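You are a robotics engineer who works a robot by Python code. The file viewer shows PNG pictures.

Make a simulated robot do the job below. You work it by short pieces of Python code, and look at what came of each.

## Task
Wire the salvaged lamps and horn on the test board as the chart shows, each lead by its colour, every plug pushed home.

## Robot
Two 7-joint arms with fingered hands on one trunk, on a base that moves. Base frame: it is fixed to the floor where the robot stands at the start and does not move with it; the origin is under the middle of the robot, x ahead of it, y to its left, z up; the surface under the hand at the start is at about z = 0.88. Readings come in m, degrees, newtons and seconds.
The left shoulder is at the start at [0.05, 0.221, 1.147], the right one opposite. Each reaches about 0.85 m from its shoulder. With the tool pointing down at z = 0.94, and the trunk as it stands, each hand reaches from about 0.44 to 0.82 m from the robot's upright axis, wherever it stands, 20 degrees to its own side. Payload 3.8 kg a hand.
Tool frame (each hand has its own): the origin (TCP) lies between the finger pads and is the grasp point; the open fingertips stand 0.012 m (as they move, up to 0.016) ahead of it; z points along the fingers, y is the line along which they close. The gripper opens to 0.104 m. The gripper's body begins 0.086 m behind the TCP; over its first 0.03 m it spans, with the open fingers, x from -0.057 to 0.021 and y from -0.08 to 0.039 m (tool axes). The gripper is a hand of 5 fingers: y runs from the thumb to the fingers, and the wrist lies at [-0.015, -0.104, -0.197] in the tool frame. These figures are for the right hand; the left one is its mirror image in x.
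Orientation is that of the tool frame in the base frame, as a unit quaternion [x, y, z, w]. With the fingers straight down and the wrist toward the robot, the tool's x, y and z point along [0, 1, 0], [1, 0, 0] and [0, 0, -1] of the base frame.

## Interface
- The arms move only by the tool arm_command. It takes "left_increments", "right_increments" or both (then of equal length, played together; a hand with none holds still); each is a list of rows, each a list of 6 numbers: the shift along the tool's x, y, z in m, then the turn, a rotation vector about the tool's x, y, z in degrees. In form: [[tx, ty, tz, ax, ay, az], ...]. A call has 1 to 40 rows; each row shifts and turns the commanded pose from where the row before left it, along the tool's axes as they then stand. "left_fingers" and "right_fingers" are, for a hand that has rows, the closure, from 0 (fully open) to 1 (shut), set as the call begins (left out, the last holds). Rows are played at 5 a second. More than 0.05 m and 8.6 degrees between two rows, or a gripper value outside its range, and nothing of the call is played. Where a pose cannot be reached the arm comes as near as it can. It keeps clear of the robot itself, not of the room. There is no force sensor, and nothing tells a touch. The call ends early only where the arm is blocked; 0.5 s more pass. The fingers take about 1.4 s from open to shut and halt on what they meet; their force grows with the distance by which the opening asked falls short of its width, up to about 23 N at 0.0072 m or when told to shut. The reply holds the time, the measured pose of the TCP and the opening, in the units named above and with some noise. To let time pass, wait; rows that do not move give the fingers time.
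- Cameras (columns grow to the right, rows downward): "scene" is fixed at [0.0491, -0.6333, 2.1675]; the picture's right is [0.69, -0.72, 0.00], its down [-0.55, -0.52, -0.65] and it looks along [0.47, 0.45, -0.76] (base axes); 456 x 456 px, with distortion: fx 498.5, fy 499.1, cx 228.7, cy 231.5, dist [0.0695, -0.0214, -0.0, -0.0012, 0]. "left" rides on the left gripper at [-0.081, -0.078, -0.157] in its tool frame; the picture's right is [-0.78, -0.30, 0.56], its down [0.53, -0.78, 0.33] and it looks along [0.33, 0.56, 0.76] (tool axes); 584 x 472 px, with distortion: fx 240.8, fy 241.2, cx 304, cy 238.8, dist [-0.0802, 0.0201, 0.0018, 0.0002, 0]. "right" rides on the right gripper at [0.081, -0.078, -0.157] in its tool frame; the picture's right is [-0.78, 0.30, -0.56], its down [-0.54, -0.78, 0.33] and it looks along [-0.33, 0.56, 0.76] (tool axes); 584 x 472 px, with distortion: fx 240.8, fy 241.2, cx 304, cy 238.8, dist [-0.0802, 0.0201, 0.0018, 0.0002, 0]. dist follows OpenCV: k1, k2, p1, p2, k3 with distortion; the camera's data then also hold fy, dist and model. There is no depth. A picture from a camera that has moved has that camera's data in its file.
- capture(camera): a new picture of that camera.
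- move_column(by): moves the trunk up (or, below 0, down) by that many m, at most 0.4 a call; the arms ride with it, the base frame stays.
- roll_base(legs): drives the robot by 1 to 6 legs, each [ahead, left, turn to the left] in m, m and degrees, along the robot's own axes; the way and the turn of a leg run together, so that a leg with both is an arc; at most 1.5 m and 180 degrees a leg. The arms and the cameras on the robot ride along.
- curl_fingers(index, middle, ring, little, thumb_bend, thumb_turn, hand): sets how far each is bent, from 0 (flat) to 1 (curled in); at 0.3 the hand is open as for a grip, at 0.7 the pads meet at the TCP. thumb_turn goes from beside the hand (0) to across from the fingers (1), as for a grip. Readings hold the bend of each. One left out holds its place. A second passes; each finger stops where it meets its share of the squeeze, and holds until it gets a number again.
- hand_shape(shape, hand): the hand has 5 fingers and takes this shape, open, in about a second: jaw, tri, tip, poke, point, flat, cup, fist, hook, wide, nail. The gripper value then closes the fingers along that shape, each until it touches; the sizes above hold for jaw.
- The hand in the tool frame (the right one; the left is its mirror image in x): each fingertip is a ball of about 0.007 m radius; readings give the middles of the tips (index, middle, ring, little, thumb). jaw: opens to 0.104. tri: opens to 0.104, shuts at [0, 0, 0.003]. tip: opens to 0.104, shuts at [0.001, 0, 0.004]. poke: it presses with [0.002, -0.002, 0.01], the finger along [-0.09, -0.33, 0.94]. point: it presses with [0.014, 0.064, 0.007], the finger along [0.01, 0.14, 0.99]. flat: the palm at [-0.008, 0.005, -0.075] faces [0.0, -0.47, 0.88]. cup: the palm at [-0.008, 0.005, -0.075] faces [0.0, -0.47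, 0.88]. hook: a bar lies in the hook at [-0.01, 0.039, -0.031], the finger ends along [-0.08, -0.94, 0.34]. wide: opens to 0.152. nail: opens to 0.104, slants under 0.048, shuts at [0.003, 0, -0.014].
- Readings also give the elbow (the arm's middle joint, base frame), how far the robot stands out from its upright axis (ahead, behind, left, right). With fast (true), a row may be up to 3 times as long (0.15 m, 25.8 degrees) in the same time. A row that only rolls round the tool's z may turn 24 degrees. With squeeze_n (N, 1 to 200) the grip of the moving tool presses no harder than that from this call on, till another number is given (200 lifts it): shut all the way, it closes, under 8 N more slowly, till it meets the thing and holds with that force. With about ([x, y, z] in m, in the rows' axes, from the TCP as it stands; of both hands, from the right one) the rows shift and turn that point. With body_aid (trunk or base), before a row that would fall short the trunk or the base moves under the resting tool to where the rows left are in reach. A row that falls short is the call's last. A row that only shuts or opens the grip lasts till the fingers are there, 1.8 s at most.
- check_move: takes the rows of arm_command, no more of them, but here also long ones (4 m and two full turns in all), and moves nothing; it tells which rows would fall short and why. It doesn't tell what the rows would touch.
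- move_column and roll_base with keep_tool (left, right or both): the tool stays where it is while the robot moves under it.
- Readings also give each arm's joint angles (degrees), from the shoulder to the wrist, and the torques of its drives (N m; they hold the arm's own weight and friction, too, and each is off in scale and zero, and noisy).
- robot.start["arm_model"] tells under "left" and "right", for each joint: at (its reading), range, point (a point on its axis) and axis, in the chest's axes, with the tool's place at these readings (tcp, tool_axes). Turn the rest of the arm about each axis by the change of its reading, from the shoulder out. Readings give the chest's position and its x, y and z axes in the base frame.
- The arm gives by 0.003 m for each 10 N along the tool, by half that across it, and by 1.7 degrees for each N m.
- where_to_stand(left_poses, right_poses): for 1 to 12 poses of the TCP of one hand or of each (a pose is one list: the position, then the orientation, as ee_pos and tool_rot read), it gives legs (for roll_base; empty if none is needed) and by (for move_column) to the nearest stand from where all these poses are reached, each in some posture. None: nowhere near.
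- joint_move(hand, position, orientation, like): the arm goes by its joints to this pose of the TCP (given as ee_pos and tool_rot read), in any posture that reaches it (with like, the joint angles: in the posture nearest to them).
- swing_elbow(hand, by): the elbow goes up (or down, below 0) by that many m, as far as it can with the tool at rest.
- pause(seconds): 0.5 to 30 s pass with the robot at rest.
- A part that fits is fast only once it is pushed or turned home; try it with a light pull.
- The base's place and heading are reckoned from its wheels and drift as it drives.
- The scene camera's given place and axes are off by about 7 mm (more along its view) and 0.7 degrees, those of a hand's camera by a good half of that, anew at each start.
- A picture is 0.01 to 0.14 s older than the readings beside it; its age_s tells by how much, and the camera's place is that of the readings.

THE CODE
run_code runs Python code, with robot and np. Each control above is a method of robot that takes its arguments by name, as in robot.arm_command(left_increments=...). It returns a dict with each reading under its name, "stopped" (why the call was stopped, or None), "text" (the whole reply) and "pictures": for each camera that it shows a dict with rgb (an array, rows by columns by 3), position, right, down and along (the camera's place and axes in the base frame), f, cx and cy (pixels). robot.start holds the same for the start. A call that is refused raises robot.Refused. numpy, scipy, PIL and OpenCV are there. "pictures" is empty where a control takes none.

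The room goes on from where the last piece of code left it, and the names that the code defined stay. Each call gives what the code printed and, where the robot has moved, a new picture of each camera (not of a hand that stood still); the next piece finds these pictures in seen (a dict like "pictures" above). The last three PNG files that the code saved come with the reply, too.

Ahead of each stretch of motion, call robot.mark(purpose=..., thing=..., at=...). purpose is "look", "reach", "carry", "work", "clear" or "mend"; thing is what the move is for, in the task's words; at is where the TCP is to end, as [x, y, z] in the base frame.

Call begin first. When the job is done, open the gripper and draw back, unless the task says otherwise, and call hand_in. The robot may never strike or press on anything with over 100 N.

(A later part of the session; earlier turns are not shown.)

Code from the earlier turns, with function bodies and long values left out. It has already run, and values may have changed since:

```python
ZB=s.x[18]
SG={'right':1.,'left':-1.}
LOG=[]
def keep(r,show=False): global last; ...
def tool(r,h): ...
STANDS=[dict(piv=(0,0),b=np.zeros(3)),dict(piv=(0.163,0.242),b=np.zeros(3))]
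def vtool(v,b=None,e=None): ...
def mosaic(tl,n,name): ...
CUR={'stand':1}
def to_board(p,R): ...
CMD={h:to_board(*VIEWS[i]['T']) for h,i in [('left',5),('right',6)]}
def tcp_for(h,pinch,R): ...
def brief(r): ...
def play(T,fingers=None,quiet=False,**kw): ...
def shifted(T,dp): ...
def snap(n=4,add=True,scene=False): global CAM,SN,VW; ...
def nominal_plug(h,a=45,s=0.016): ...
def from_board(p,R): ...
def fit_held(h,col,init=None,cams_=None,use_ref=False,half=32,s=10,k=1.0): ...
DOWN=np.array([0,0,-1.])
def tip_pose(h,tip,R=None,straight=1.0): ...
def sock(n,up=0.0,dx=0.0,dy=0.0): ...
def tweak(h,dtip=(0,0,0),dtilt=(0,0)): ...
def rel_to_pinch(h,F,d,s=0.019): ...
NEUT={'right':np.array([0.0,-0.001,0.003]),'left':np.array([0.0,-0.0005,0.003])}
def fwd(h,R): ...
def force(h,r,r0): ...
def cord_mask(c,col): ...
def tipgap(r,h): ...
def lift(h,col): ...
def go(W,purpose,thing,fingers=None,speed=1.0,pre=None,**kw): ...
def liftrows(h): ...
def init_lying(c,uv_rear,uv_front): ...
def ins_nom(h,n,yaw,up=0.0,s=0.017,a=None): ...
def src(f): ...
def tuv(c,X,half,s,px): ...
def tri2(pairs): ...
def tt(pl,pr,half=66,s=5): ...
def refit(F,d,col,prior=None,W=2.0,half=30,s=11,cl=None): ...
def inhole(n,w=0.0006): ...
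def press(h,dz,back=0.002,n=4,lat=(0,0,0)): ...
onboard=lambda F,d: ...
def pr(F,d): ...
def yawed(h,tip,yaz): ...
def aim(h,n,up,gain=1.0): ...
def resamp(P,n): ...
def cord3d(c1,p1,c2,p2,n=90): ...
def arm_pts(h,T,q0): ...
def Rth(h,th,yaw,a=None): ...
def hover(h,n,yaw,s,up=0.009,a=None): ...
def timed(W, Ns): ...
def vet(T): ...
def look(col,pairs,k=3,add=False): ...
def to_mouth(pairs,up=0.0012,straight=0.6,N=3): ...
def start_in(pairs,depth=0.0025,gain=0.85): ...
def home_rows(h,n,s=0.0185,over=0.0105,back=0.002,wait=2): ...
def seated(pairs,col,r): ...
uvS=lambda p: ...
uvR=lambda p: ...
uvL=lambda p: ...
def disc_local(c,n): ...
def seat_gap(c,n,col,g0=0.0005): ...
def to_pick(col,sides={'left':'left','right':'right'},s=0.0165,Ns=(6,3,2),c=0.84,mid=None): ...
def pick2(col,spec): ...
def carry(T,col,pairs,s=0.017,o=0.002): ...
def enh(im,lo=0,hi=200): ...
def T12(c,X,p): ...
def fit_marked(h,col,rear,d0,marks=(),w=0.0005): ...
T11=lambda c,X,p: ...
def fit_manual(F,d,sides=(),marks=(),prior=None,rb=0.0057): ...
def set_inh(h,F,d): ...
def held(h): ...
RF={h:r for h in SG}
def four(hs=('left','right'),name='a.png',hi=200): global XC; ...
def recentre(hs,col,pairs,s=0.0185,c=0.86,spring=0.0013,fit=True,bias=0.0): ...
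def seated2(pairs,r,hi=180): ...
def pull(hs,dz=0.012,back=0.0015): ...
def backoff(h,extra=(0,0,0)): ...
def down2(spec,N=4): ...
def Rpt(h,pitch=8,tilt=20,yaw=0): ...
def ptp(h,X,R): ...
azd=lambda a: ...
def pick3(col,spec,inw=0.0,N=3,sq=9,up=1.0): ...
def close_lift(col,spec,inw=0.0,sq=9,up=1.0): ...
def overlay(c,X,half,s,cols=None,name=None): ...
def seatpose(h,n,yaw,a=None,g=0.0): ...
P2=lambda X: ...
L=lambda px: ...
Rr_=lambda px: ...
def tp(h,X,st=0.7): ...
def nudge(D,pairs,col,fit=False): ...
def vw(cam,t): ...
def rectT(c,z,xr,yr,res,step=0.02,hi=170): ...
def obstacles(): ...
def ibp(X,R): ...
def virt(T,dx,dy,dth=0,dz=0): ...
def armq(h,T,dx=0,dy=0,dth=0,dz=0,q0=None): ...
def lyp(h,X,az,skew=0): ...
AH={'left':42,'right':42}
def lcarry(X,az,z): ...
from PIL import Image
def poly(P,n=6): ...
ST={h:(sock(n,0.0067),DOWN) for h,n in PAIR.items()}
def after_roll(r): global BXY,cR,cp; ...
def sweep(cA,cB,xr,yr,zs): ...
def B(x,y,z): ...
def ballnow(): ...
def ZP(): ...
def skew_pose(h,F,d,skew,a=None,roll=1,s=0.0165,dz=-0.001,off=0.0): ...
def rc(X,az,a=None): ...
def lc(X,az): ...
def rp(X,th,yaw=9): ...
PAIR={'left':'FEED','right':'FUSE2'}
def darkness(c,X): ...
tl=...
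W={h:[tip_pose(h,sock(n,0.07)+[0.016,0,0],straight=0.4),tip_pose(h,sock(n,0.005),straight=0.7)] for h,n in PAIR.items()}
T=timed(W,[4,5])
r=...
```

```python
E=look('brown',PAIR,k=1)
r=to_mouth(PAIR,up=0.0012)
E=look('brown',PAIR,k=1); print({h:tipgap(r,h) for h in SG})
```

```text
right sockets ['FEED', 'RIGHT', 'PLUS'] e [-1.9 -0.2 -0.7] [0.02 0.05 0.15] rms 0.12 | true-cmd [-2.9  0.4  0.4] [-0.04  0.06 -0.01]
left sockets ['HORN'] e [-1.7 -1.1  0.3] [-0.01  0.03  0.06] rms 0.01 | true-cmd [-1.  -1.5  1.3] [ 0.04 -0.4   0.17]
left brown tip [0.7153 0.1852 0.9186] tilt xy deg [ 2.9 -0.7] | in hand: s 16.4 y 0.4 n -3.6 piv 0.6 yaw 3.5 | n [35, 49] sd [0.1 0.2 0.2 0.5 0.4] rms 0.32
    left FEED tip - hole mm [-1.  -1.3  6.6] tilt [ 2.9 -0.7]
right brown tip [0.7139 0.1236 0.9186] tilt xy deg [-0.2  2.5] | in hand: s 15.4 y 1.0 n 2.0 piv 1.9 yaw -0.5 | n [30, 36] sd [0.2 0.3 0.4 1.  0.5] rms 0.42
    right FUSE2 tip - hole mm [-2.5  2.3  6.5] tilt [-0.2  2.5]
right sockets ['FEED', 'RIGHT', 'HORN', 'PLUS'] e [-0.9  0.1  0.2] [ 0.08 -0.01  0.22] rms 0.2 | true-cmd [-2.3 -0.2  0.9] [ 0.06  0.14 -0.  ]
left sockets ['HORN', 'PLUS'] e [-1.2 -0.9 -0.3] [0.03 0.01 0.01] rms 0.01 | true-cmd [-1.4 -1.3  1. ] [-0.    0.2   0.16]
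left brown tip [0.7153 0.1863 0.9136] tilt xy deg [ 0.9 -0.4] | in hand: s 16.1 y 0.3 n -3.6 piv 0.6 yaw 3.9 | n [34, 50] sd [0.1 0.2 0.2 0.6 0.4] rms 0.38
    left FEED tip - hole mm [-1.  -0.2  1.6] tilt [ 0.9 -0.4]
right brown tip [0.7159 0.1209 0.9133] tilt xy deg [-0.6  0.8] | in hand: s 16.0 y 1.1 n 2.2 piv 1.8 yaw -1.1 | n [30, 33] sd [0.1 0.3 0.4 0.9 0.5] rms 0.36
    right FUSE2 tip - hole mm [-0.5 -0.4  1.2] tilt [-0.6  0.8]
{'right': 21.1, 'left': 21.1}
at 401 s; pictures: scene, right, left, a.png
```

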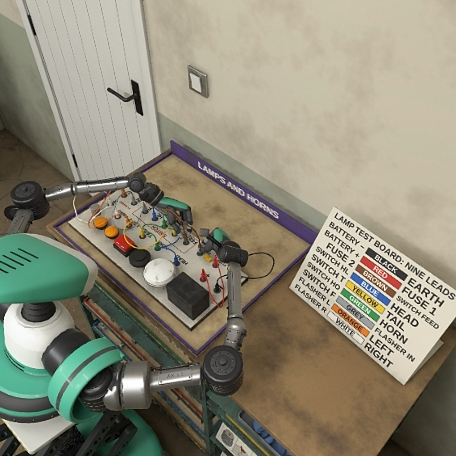

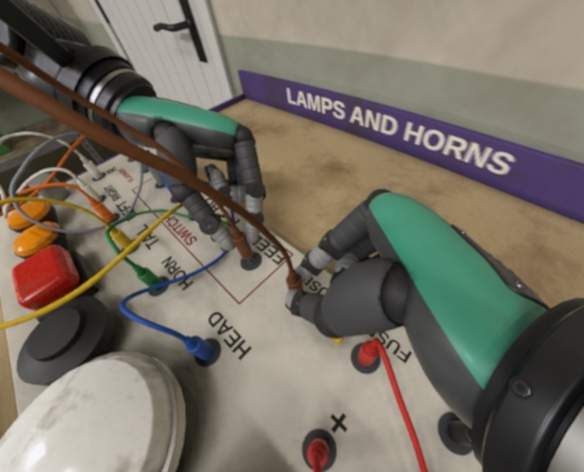

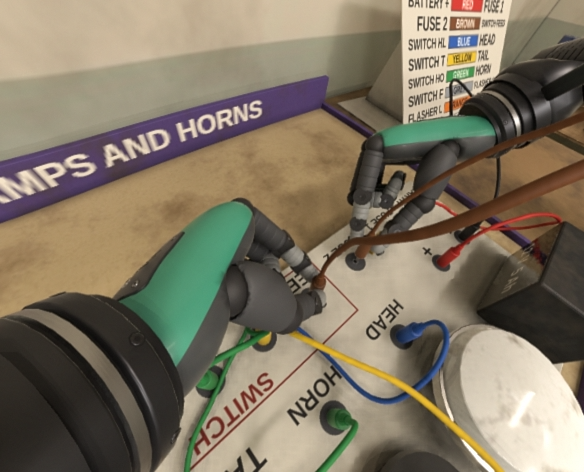

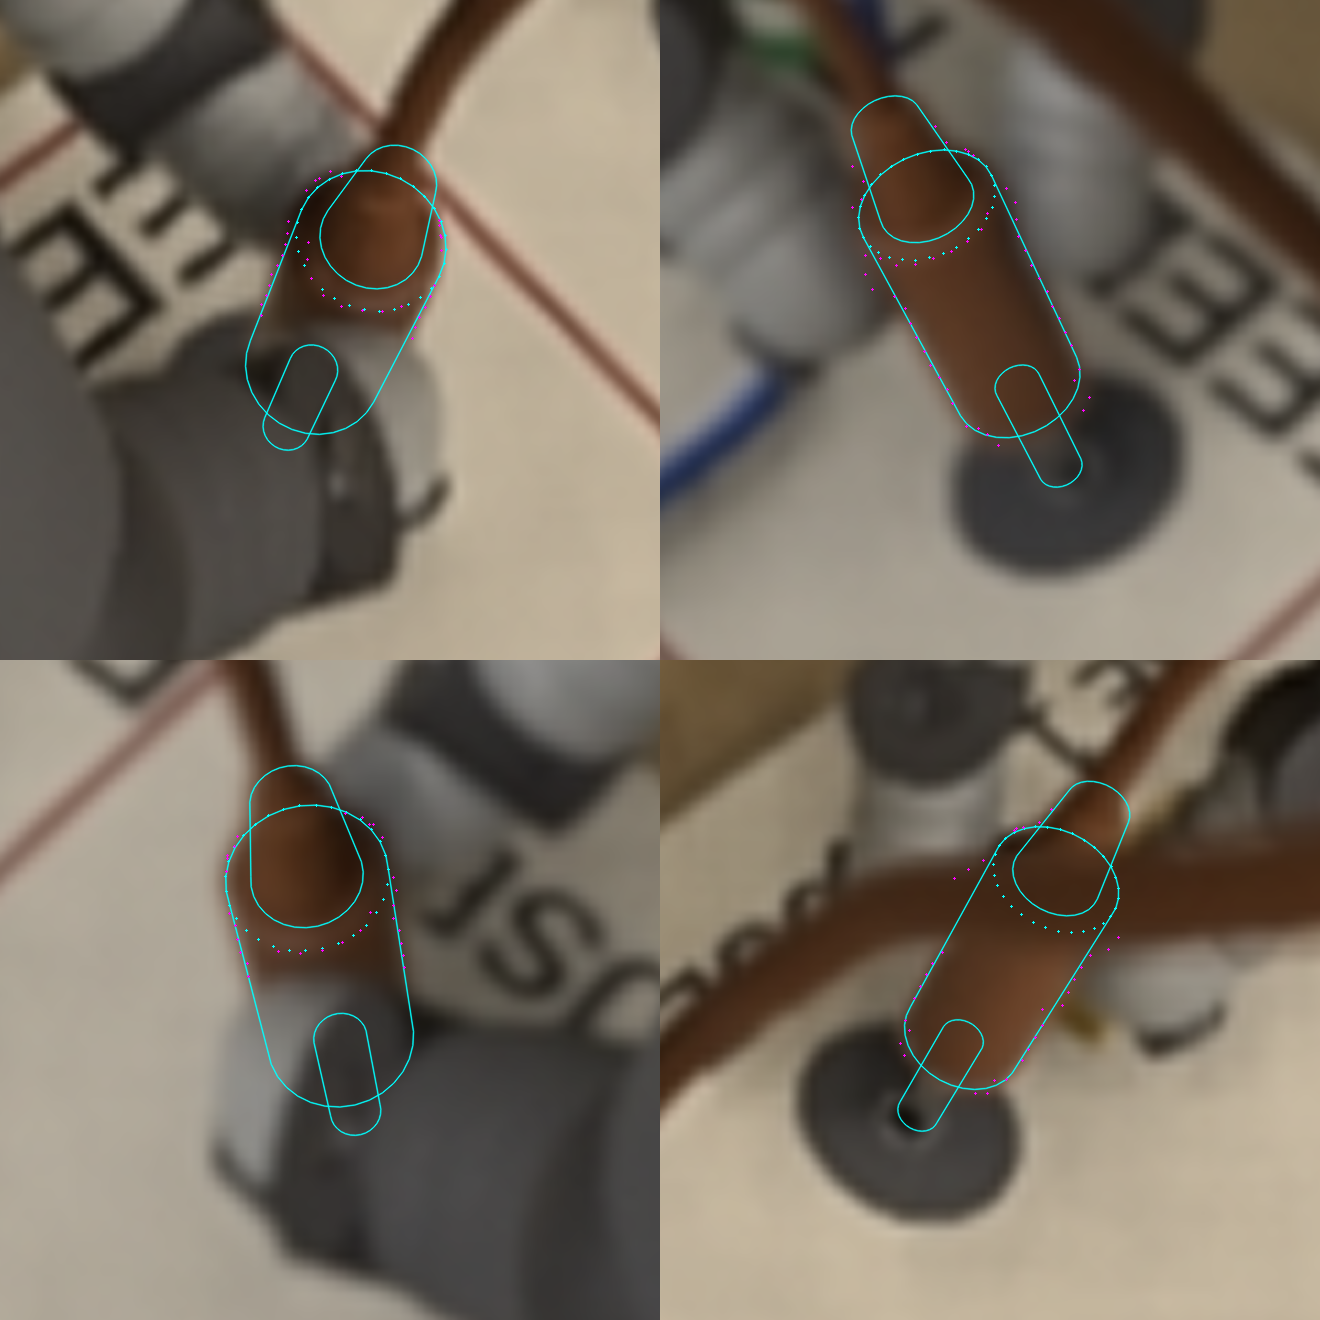

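```python
tweak('right',(0,-0.4,0),(0,-0.8))
for h in SG: RF[h]=LOG[-1]
r=start_in(PAIR,0.003)
E=look('brown',PAIR,k=1)
```

```text
{'left': ([-0.7, -0.0, -1.0], 21.1), 'right': ([0.1, -0.5, -2.0], 21.1)}
right sockets ['PLUS'] e [-1.7 -0.4  0.1] [-0.01  0.02 -0.03] rms 0.0 | true-cmd [-2.6 -0.3  1.5] [ 0.12  0.15 -0.12]
left sockets ['HORN', 'PLUS'] e [-1.4 -1.2  0.5] [-0.03  0.03 -0.01] rms 0.01 | true-cmd [-1.  -0.7  1.2] [-0.03  0.12  0.16]
left brown tip [0.7164 0.1868 0.9099] tilt xy deg [ 0.7 -0.4] | in hand: s 15.6 y 0.4 n -3.7 piv 0.5 yaw 3.6 | n [34, 50] sd [0.1 0.2 0.2 0.6 0.4] rms 0.35
    left FEED tip - hole mm [ 0.2  0.4 -2.2] tilt [ 0.7 -0.4]
right brown tip [0.7154 0.1214 0.909 ] tilt xy deg [-1.9  0.5] | in hand: s 16.6 y 1.3 n 2.3 piv 2.1 yaw -2.4 | n [30, 36] sd [0.1 0.3 0.3 0.8 0.5] rms 0.41
    right FUSE2 tip - hole mm [-1.   0.1 -3. ] tilt [-1.9  0.5]
at 402 s; pictures: scene, right, left, a.png
```

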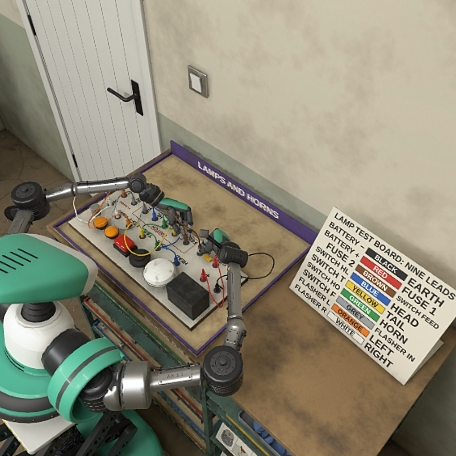

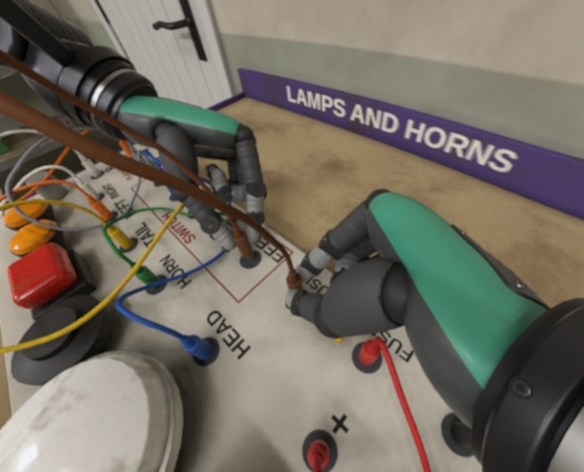

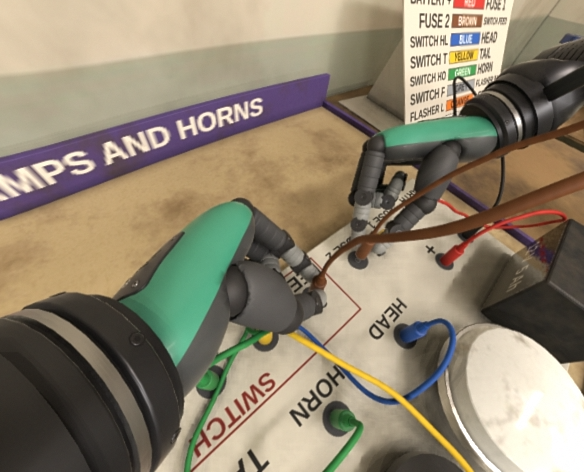

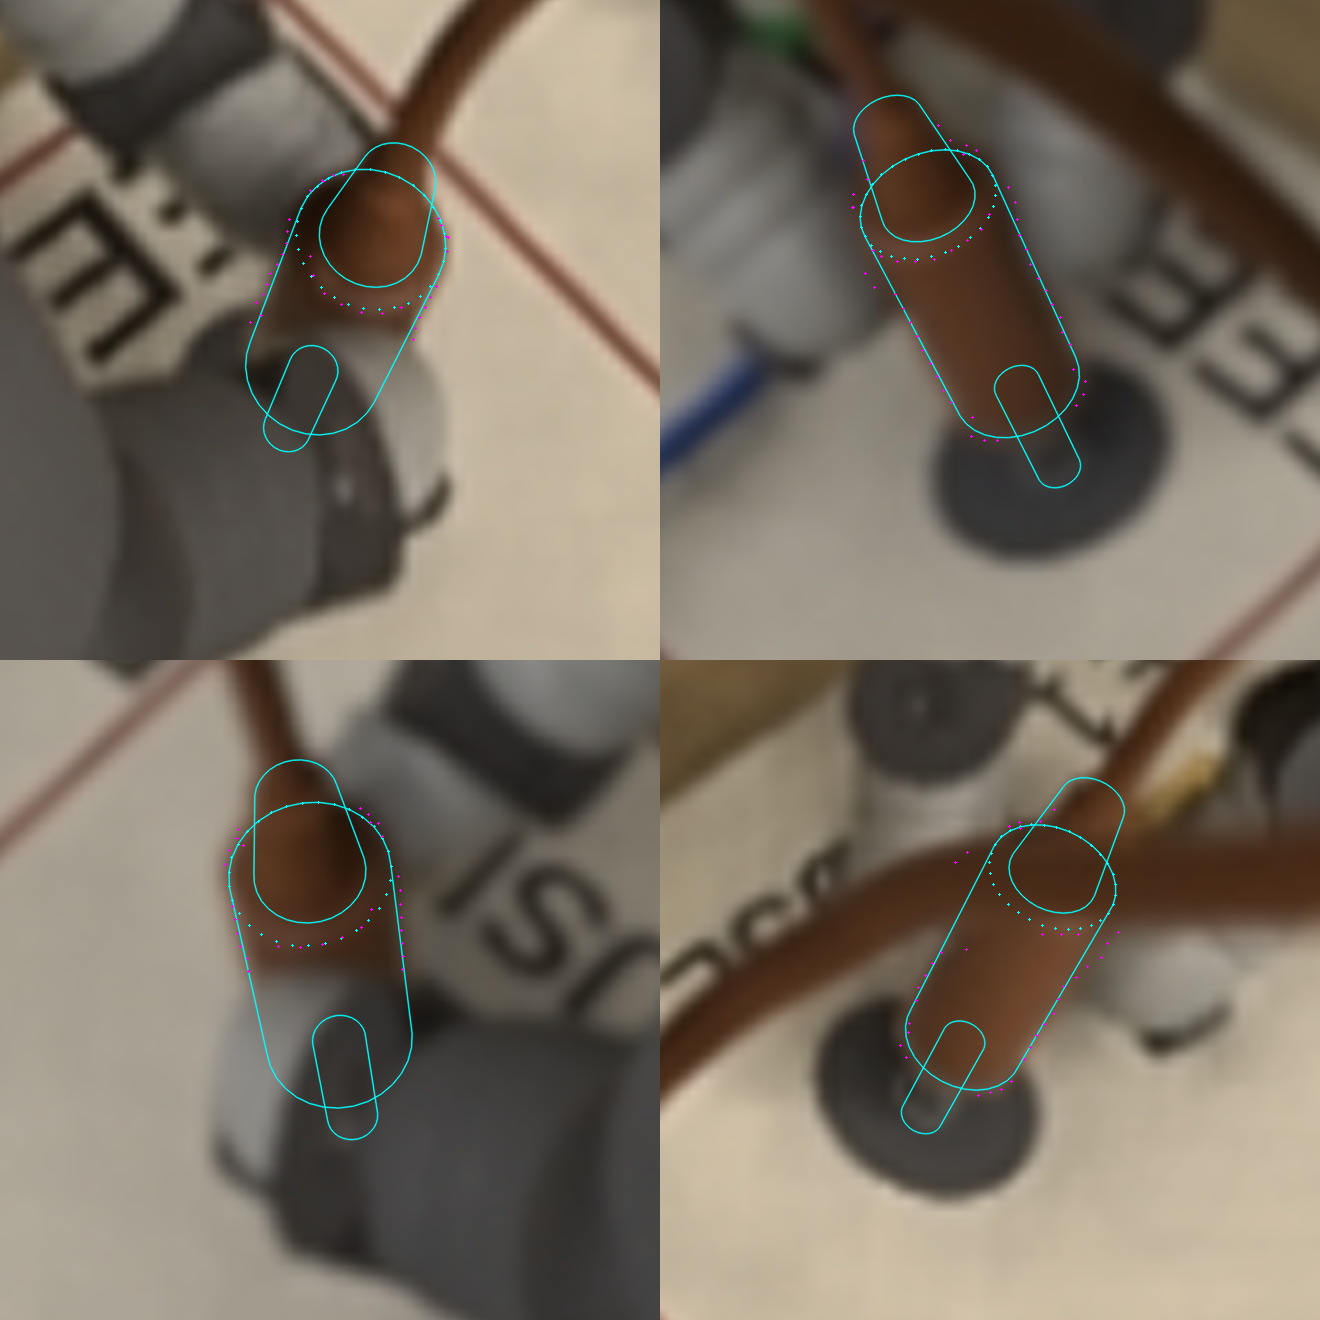

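```python
r=play({'left':[CMD['left']]+press('left',0.0064,back=0),'right':[CMD['right']]+press('right',0.006,back=0)},quiet=True)
print({h:(force(h,r,RF[h])[0].tolist(),tipgap(r,h)) for h in SG}); snap(add=False); tl=[]
for h,n in PAIR.items():
    F,d,t=refit(sock(n,0.007),DOWN,'brown',inhole(n,0.0003)); print('gap',round((F[2]-ZB)*1e3,1)); tl+=[enh(x,hi=190) for x in t]; ST[h]=(F,d); rel_to_pinch(h,F,d,0.0185)
mosaic(tl,2,'a.png')
```

```text
{'right': ([-0.9, -1.4, -3.1], 19.3), 'left': ([-2.2, 1.3, -2.8], 19.5)}
right sockets ['HORN', 'PLUS'] e [-1.  -0.1 -1. ] [-0.03 -0.02  0.17] rms 0.01 | true-cmd [-2.4 -0.1  1.6] [ 0.12  0.14 -0.04]
left sockets ['HORN', 'PLUS'] e [-1.6 -1.2  0.1] [0.02 0.02 0.08] rms 0.01 | true-cmd [-1.5 -1.3  3.2] [-0.03  0.03  0.2 ]
brown face [0.7159 0.1865 0.919 ] tip [0.7162 0.1867 0.9056] tilt 1.9 az 32 [33, 50] [0.12 0.2  0.19 0.49 0.39] 0.38
gap 7.0
   plug rel. to pads mm: along -1.8 y -1.3 outward 5.3
brown face [0.7159 0.1219 0.9186] tip [0.7159 0.1218 0.9051] tilt 0.2 az -67 [36, 30] [0.15 0.24 0.24 0.61 0.51] 0.37
gap 6.5
   plug rel. to pads mm: along -2.3 y -0.2 outward 4.5
at 404 s; pictures: scene, right, left, a.png
```

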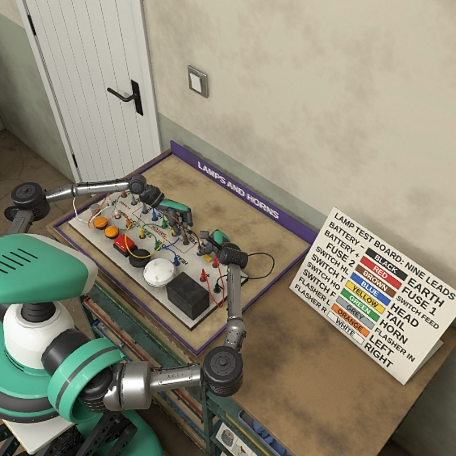

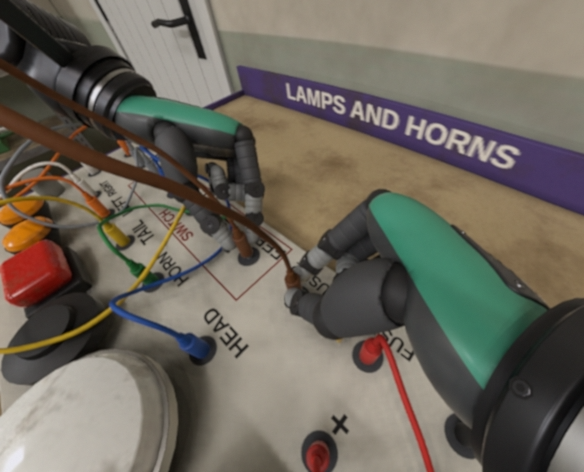

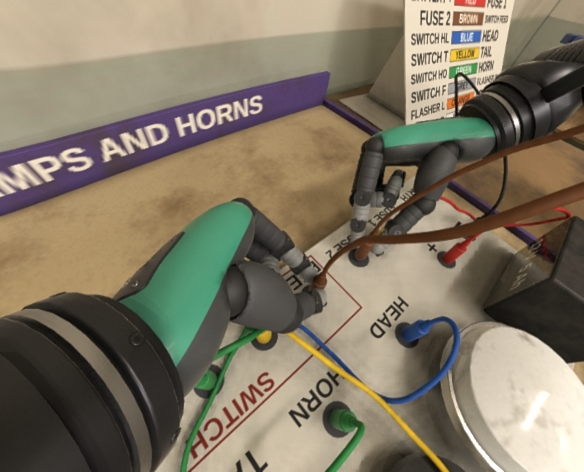

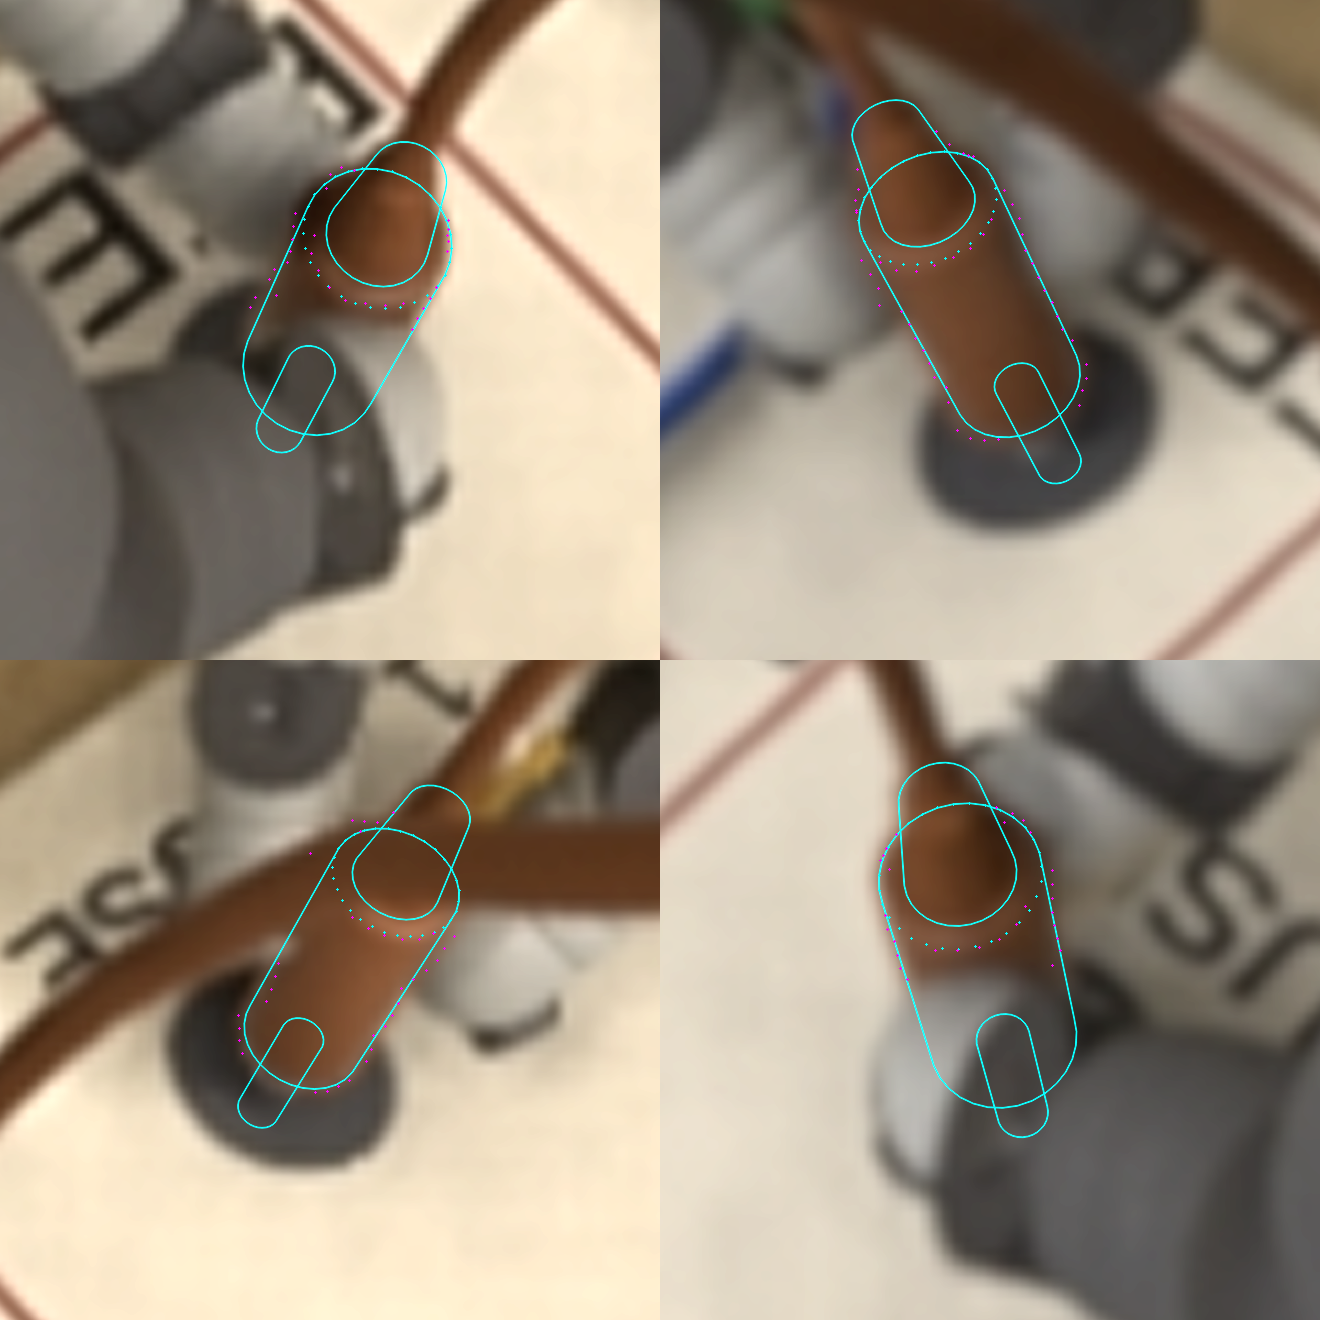

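```python
print(LOG[-1]['clock'],{h:tipgap(LOG[-1],h) for h in SG})
ST={h:(sock(n,0.0067),DOWN) for h,n in PAIR.items()}
for h in PAIR: rel_to_pinch(h,*ST[h],0.0185)
r=recentre(['left','right'],'brown',PAIR,c=0.87,fit=True,bias=-0.0009,spring=0.0016)
im=np.array(Image.open('a.png')); Image.fromarray(enh(im,hi=190)).save('a.png')
```

```text
403.4 {'right': 19.3, 'left': 19.5}
   plug rel. to pads mm: along -1.4 y -0.6 outward 4.7
   plug rel. to pads mm: along -2.4 y 0.1 outward 3.7
right sockets ['HORN', 'PLUS'] e [-1.1  0.1 -0.7] [-0.02 -0.01  0.12] rms 0.01 | true-cmd [-2.5  0.9 -0.4] [ 0.03  0.21 -0.  ]
left sockets ['HORN', 'PLUS'] e [-1.8 -1.   0.5] [0.   0.03 0.09] rms 0.01 | true-cmd [-0.9 -1.2 -0. ] [-0.07  0.17  0.09]
brown face [0.7157 0.1867 0.9184] tip [0.7158 0.1869 0.9049] tilt 1.2 az 75 [39, 46] [0.14 0.22 0.22 0.54 0.47] 0.4
   gap 6.3 tips 29.0
   plug rel. to pads mm: along -1.2 y -1.0 outward 1.6
brown face [0.7153 0.1207 0.9169] tip [0.7149 0.1198 0.9035] tilt 4.3 az -116 [37, 32] [0.17 0.4  0.44 1.28 0.51] 0.4
   gap 4.8 tips 28.1
   plug rel. to pads mm: along 1.5 y -0.6 outward 0.9
at 405 s; pictures: scene, right, left, a.png
```

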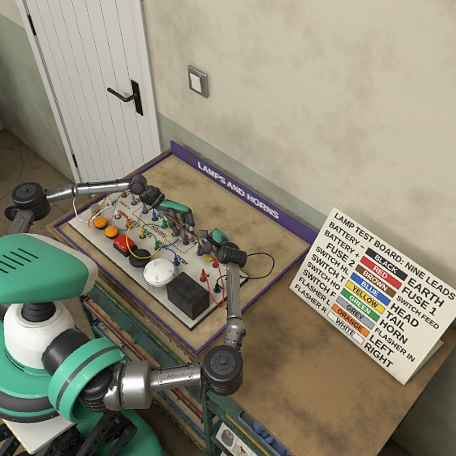

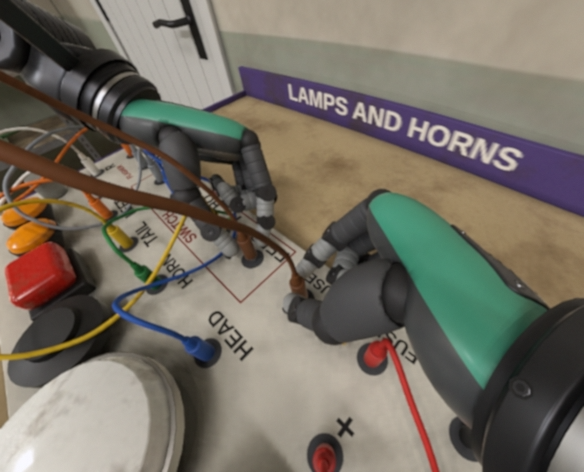

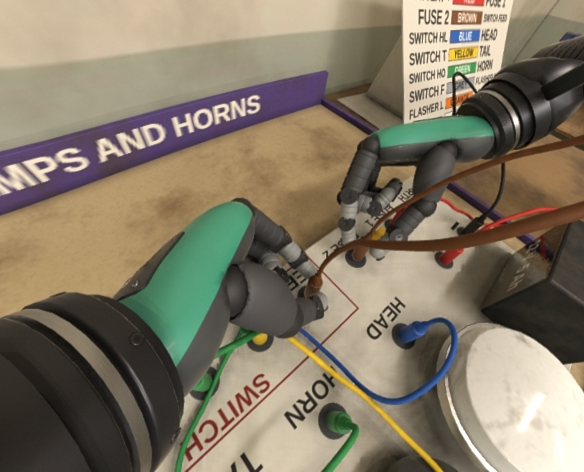

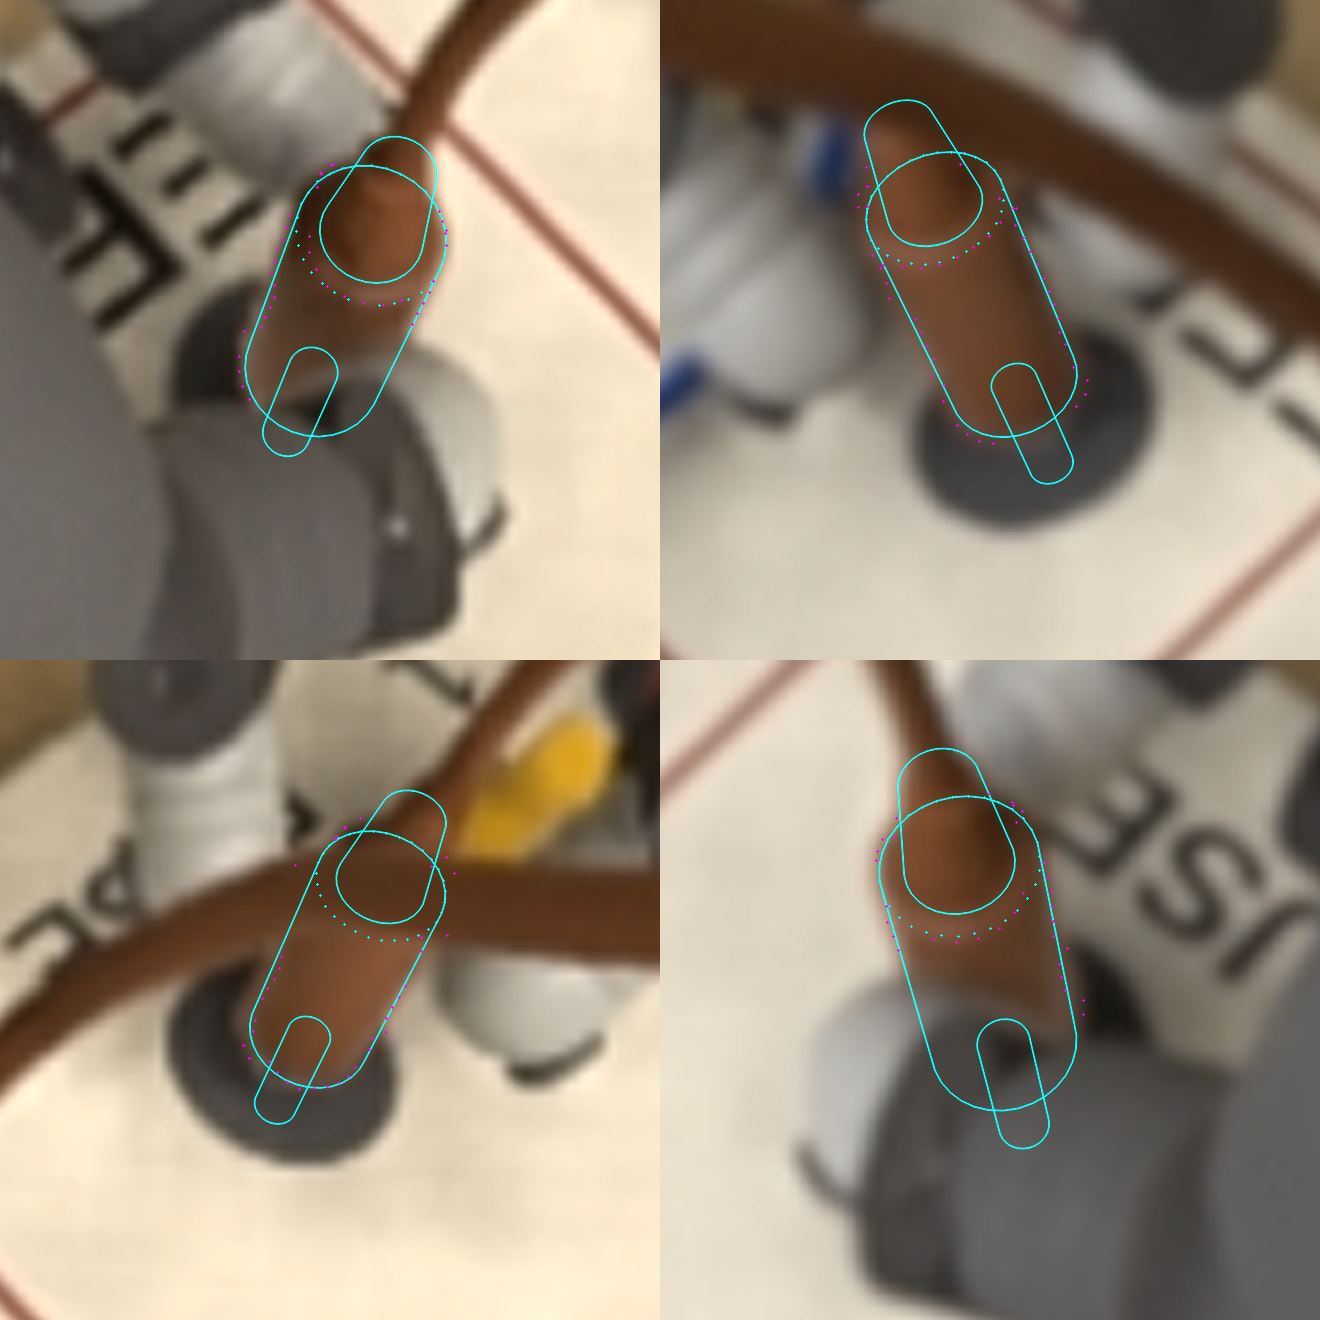

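```python
ST['right']=(sock('FUSE2',0.0065),DOWN); ST['left']=(sock('FEED',0.0065),DOWN); T={}
for h,n in PAIR.items():
    F,d=ST[h]; p,R=vtool(VW[h]); o=(F-d*0.0185-(p+R@NEUT[h]))@fwd(h,R); rel_to_pinch(h,F,d,0.0185)
    sh=fwd(h,CMD[h][1])*float(np.clip(o-0.0007,-0.0012,0.0012)); print(h,'shift',(sh*1e3).round(1))
    T[h]=[CMD[h]]+[shifted(x,sh) for x in home_rows(h,n,back=0.0012)]
r=play(T,{'left':1.0,'right':1.0},squeeze_n=20,quiet=True)
seated2(PAIR,r,hi=190)
```

```text
plug rel. to pads mm: along -1.4 y -0.5 outward 1.3
left shift [-0.2 -0.5 -0. ]
   plug rel. to pads mm: along -0.2 y -0.4 outward 0.0
right shift [ 0.3 -0.6 -0. ]
right sockets ['HORN', 'PLUS'] e [-1.8 -0.1 -0.2] [-0.01  0.    0.08] rms 0.01 | true-cmd [-2.5  0.2  7.7] [ 0.52 -0.22 -0.2 ]
left sockets ['HORN', 'PLUS', 'MINUS'] e [-2.5 -1.3  0.7] [-0.09  0.03  0.04] rms 0.03 | true-cmd [-1.5 -1.2  8.6] [-0.43 -0.42  0.35]
   FEED tips 21.7 force [  0.3  -0.9 -13.4]
   plug rel. to pads mm: along -3.3 y 0.4 outward 1.6
   FUSE2 tips 19.9 force [-2.  -1.3 -9.9]
   plug rel. to pads mm: along -2.6 y 0.4 outward 2.5
at 408 s; pictures: scene, right, left, a.png
```

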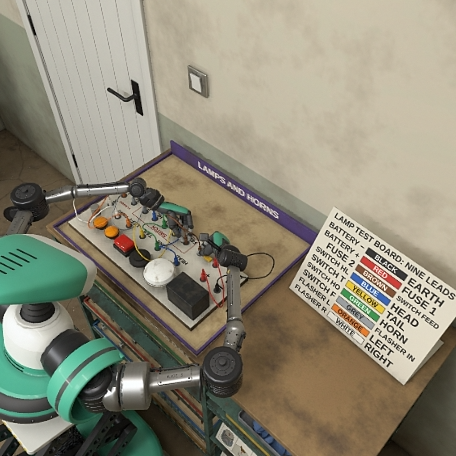

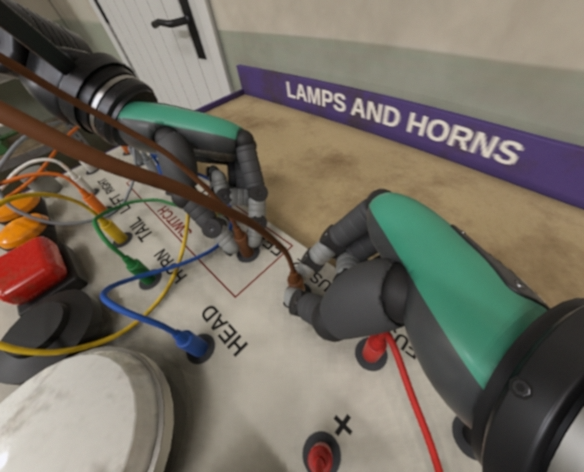

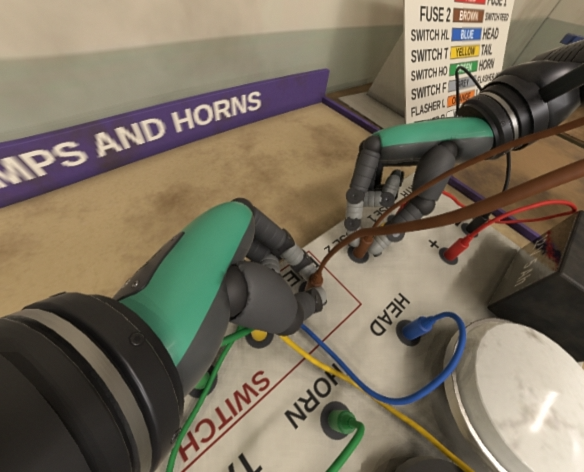

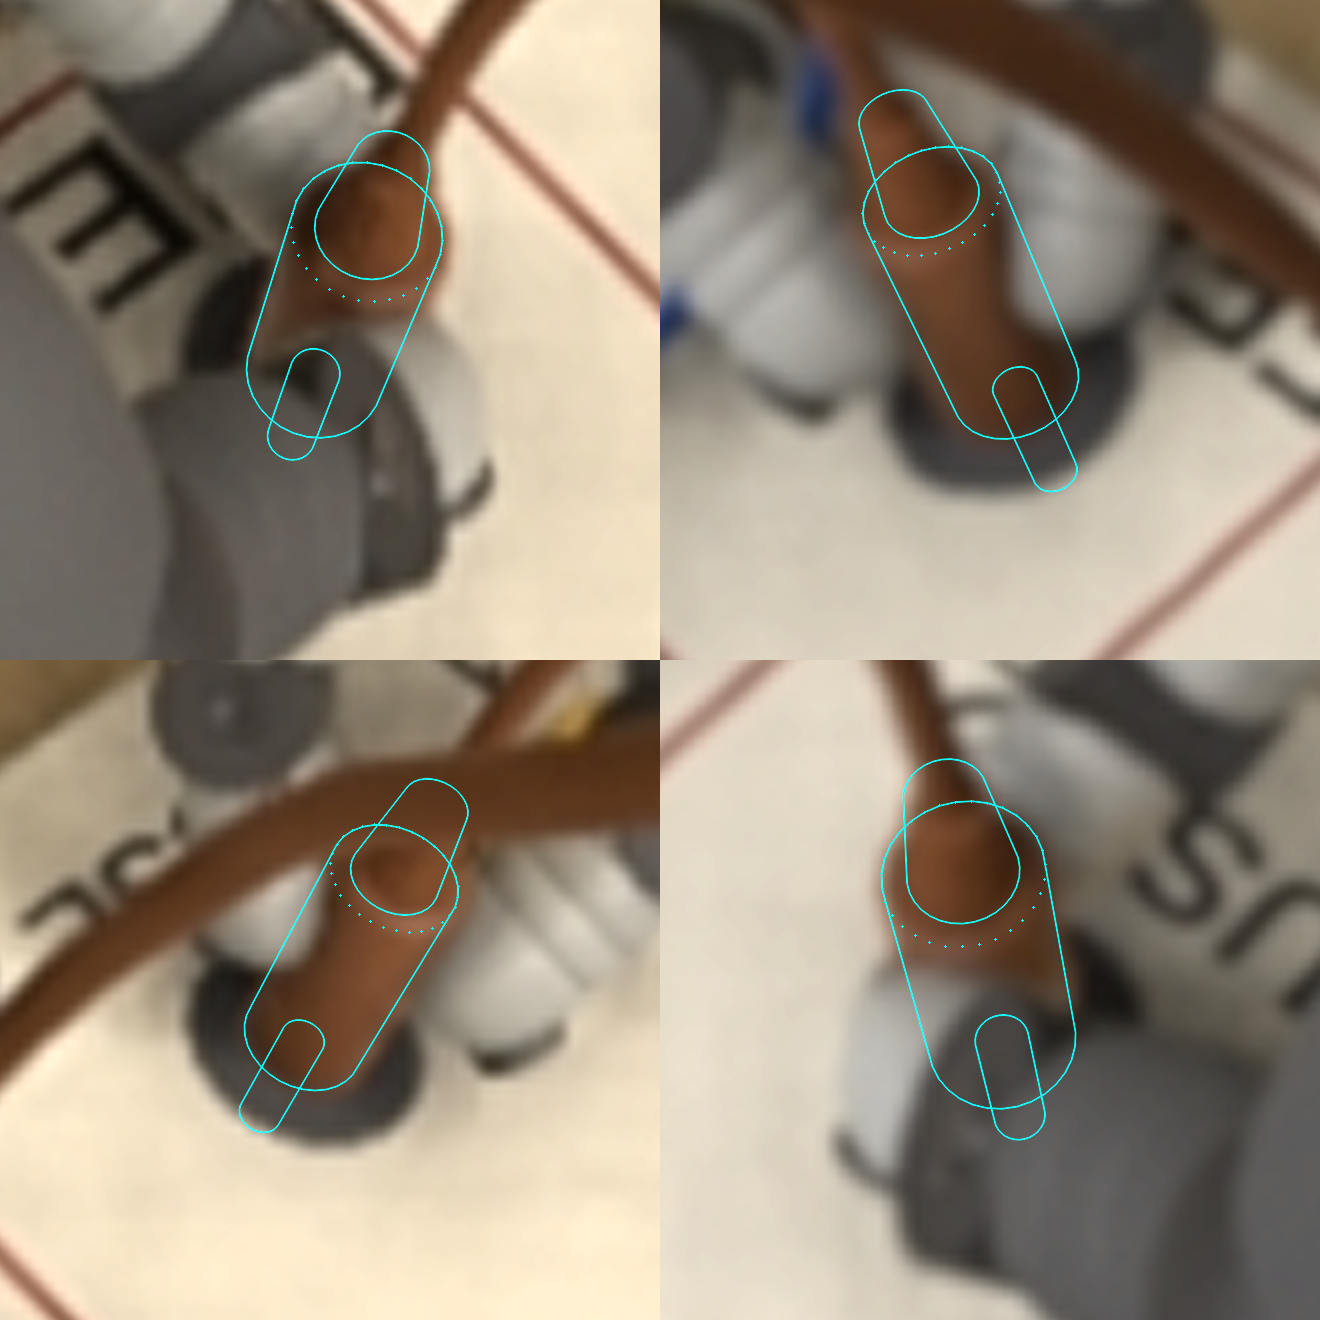

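```python
r=pull(['left','right'],0.0128,0.0012)
seated2(PAIR,r,hi=190)
for h,n in PAIR.items():
    F,d,t=refit(sock(n,0.0),DOWN,'brown',inhole(n,0.0003)); print(n,'gap',round((F[2]-ZB)*1e3,1))
```

```text
right sockets ['PLUS'] e [-1.3  0.2  0.1] [-0.    0.01 -0.04] rms 0.0 | true-cmd [-1.7  0.  -0.4] [ 0.01  0.29 -0.18]
left sockets ['HORN', 'PLUS'] e [-2.2 -1.  -0.4] [0.04 0.   0.  ] rms 0.01 | true-cmd [-1.  -0.9 -0.3] [0.23 0.24 0.1 ]
   FEED tips 21.1 force [1.8 0.1 8.2]
   plug rel. to pads mm: along 0.6 y 0.2 outward 1.0
   FUSE2 tips 22.5 force [ 0.5 -1.1  8.2]
   plug rel. to pads mm: along 2.1 y -0.4 outward 1.8
brown face [0.716  0.1865 0.913 ] tip [0.716  0.1867 0.8995] tilt 0.8 az 110 [32, 40] [0.14 0.21 0.21 0.52 0.45] 0.44
FEED gap 0.9
brown face [0.7157 0.1216 0.9139] tip [0.7155 0.1223 0.9004] tilt 3.1 az 107 [31, 25] [0.19 0.4  0.48 1.23 0.63] 0.4
FUSE2 gap 1.8
at 410 s; pictures: scene, right, left, a.png
```

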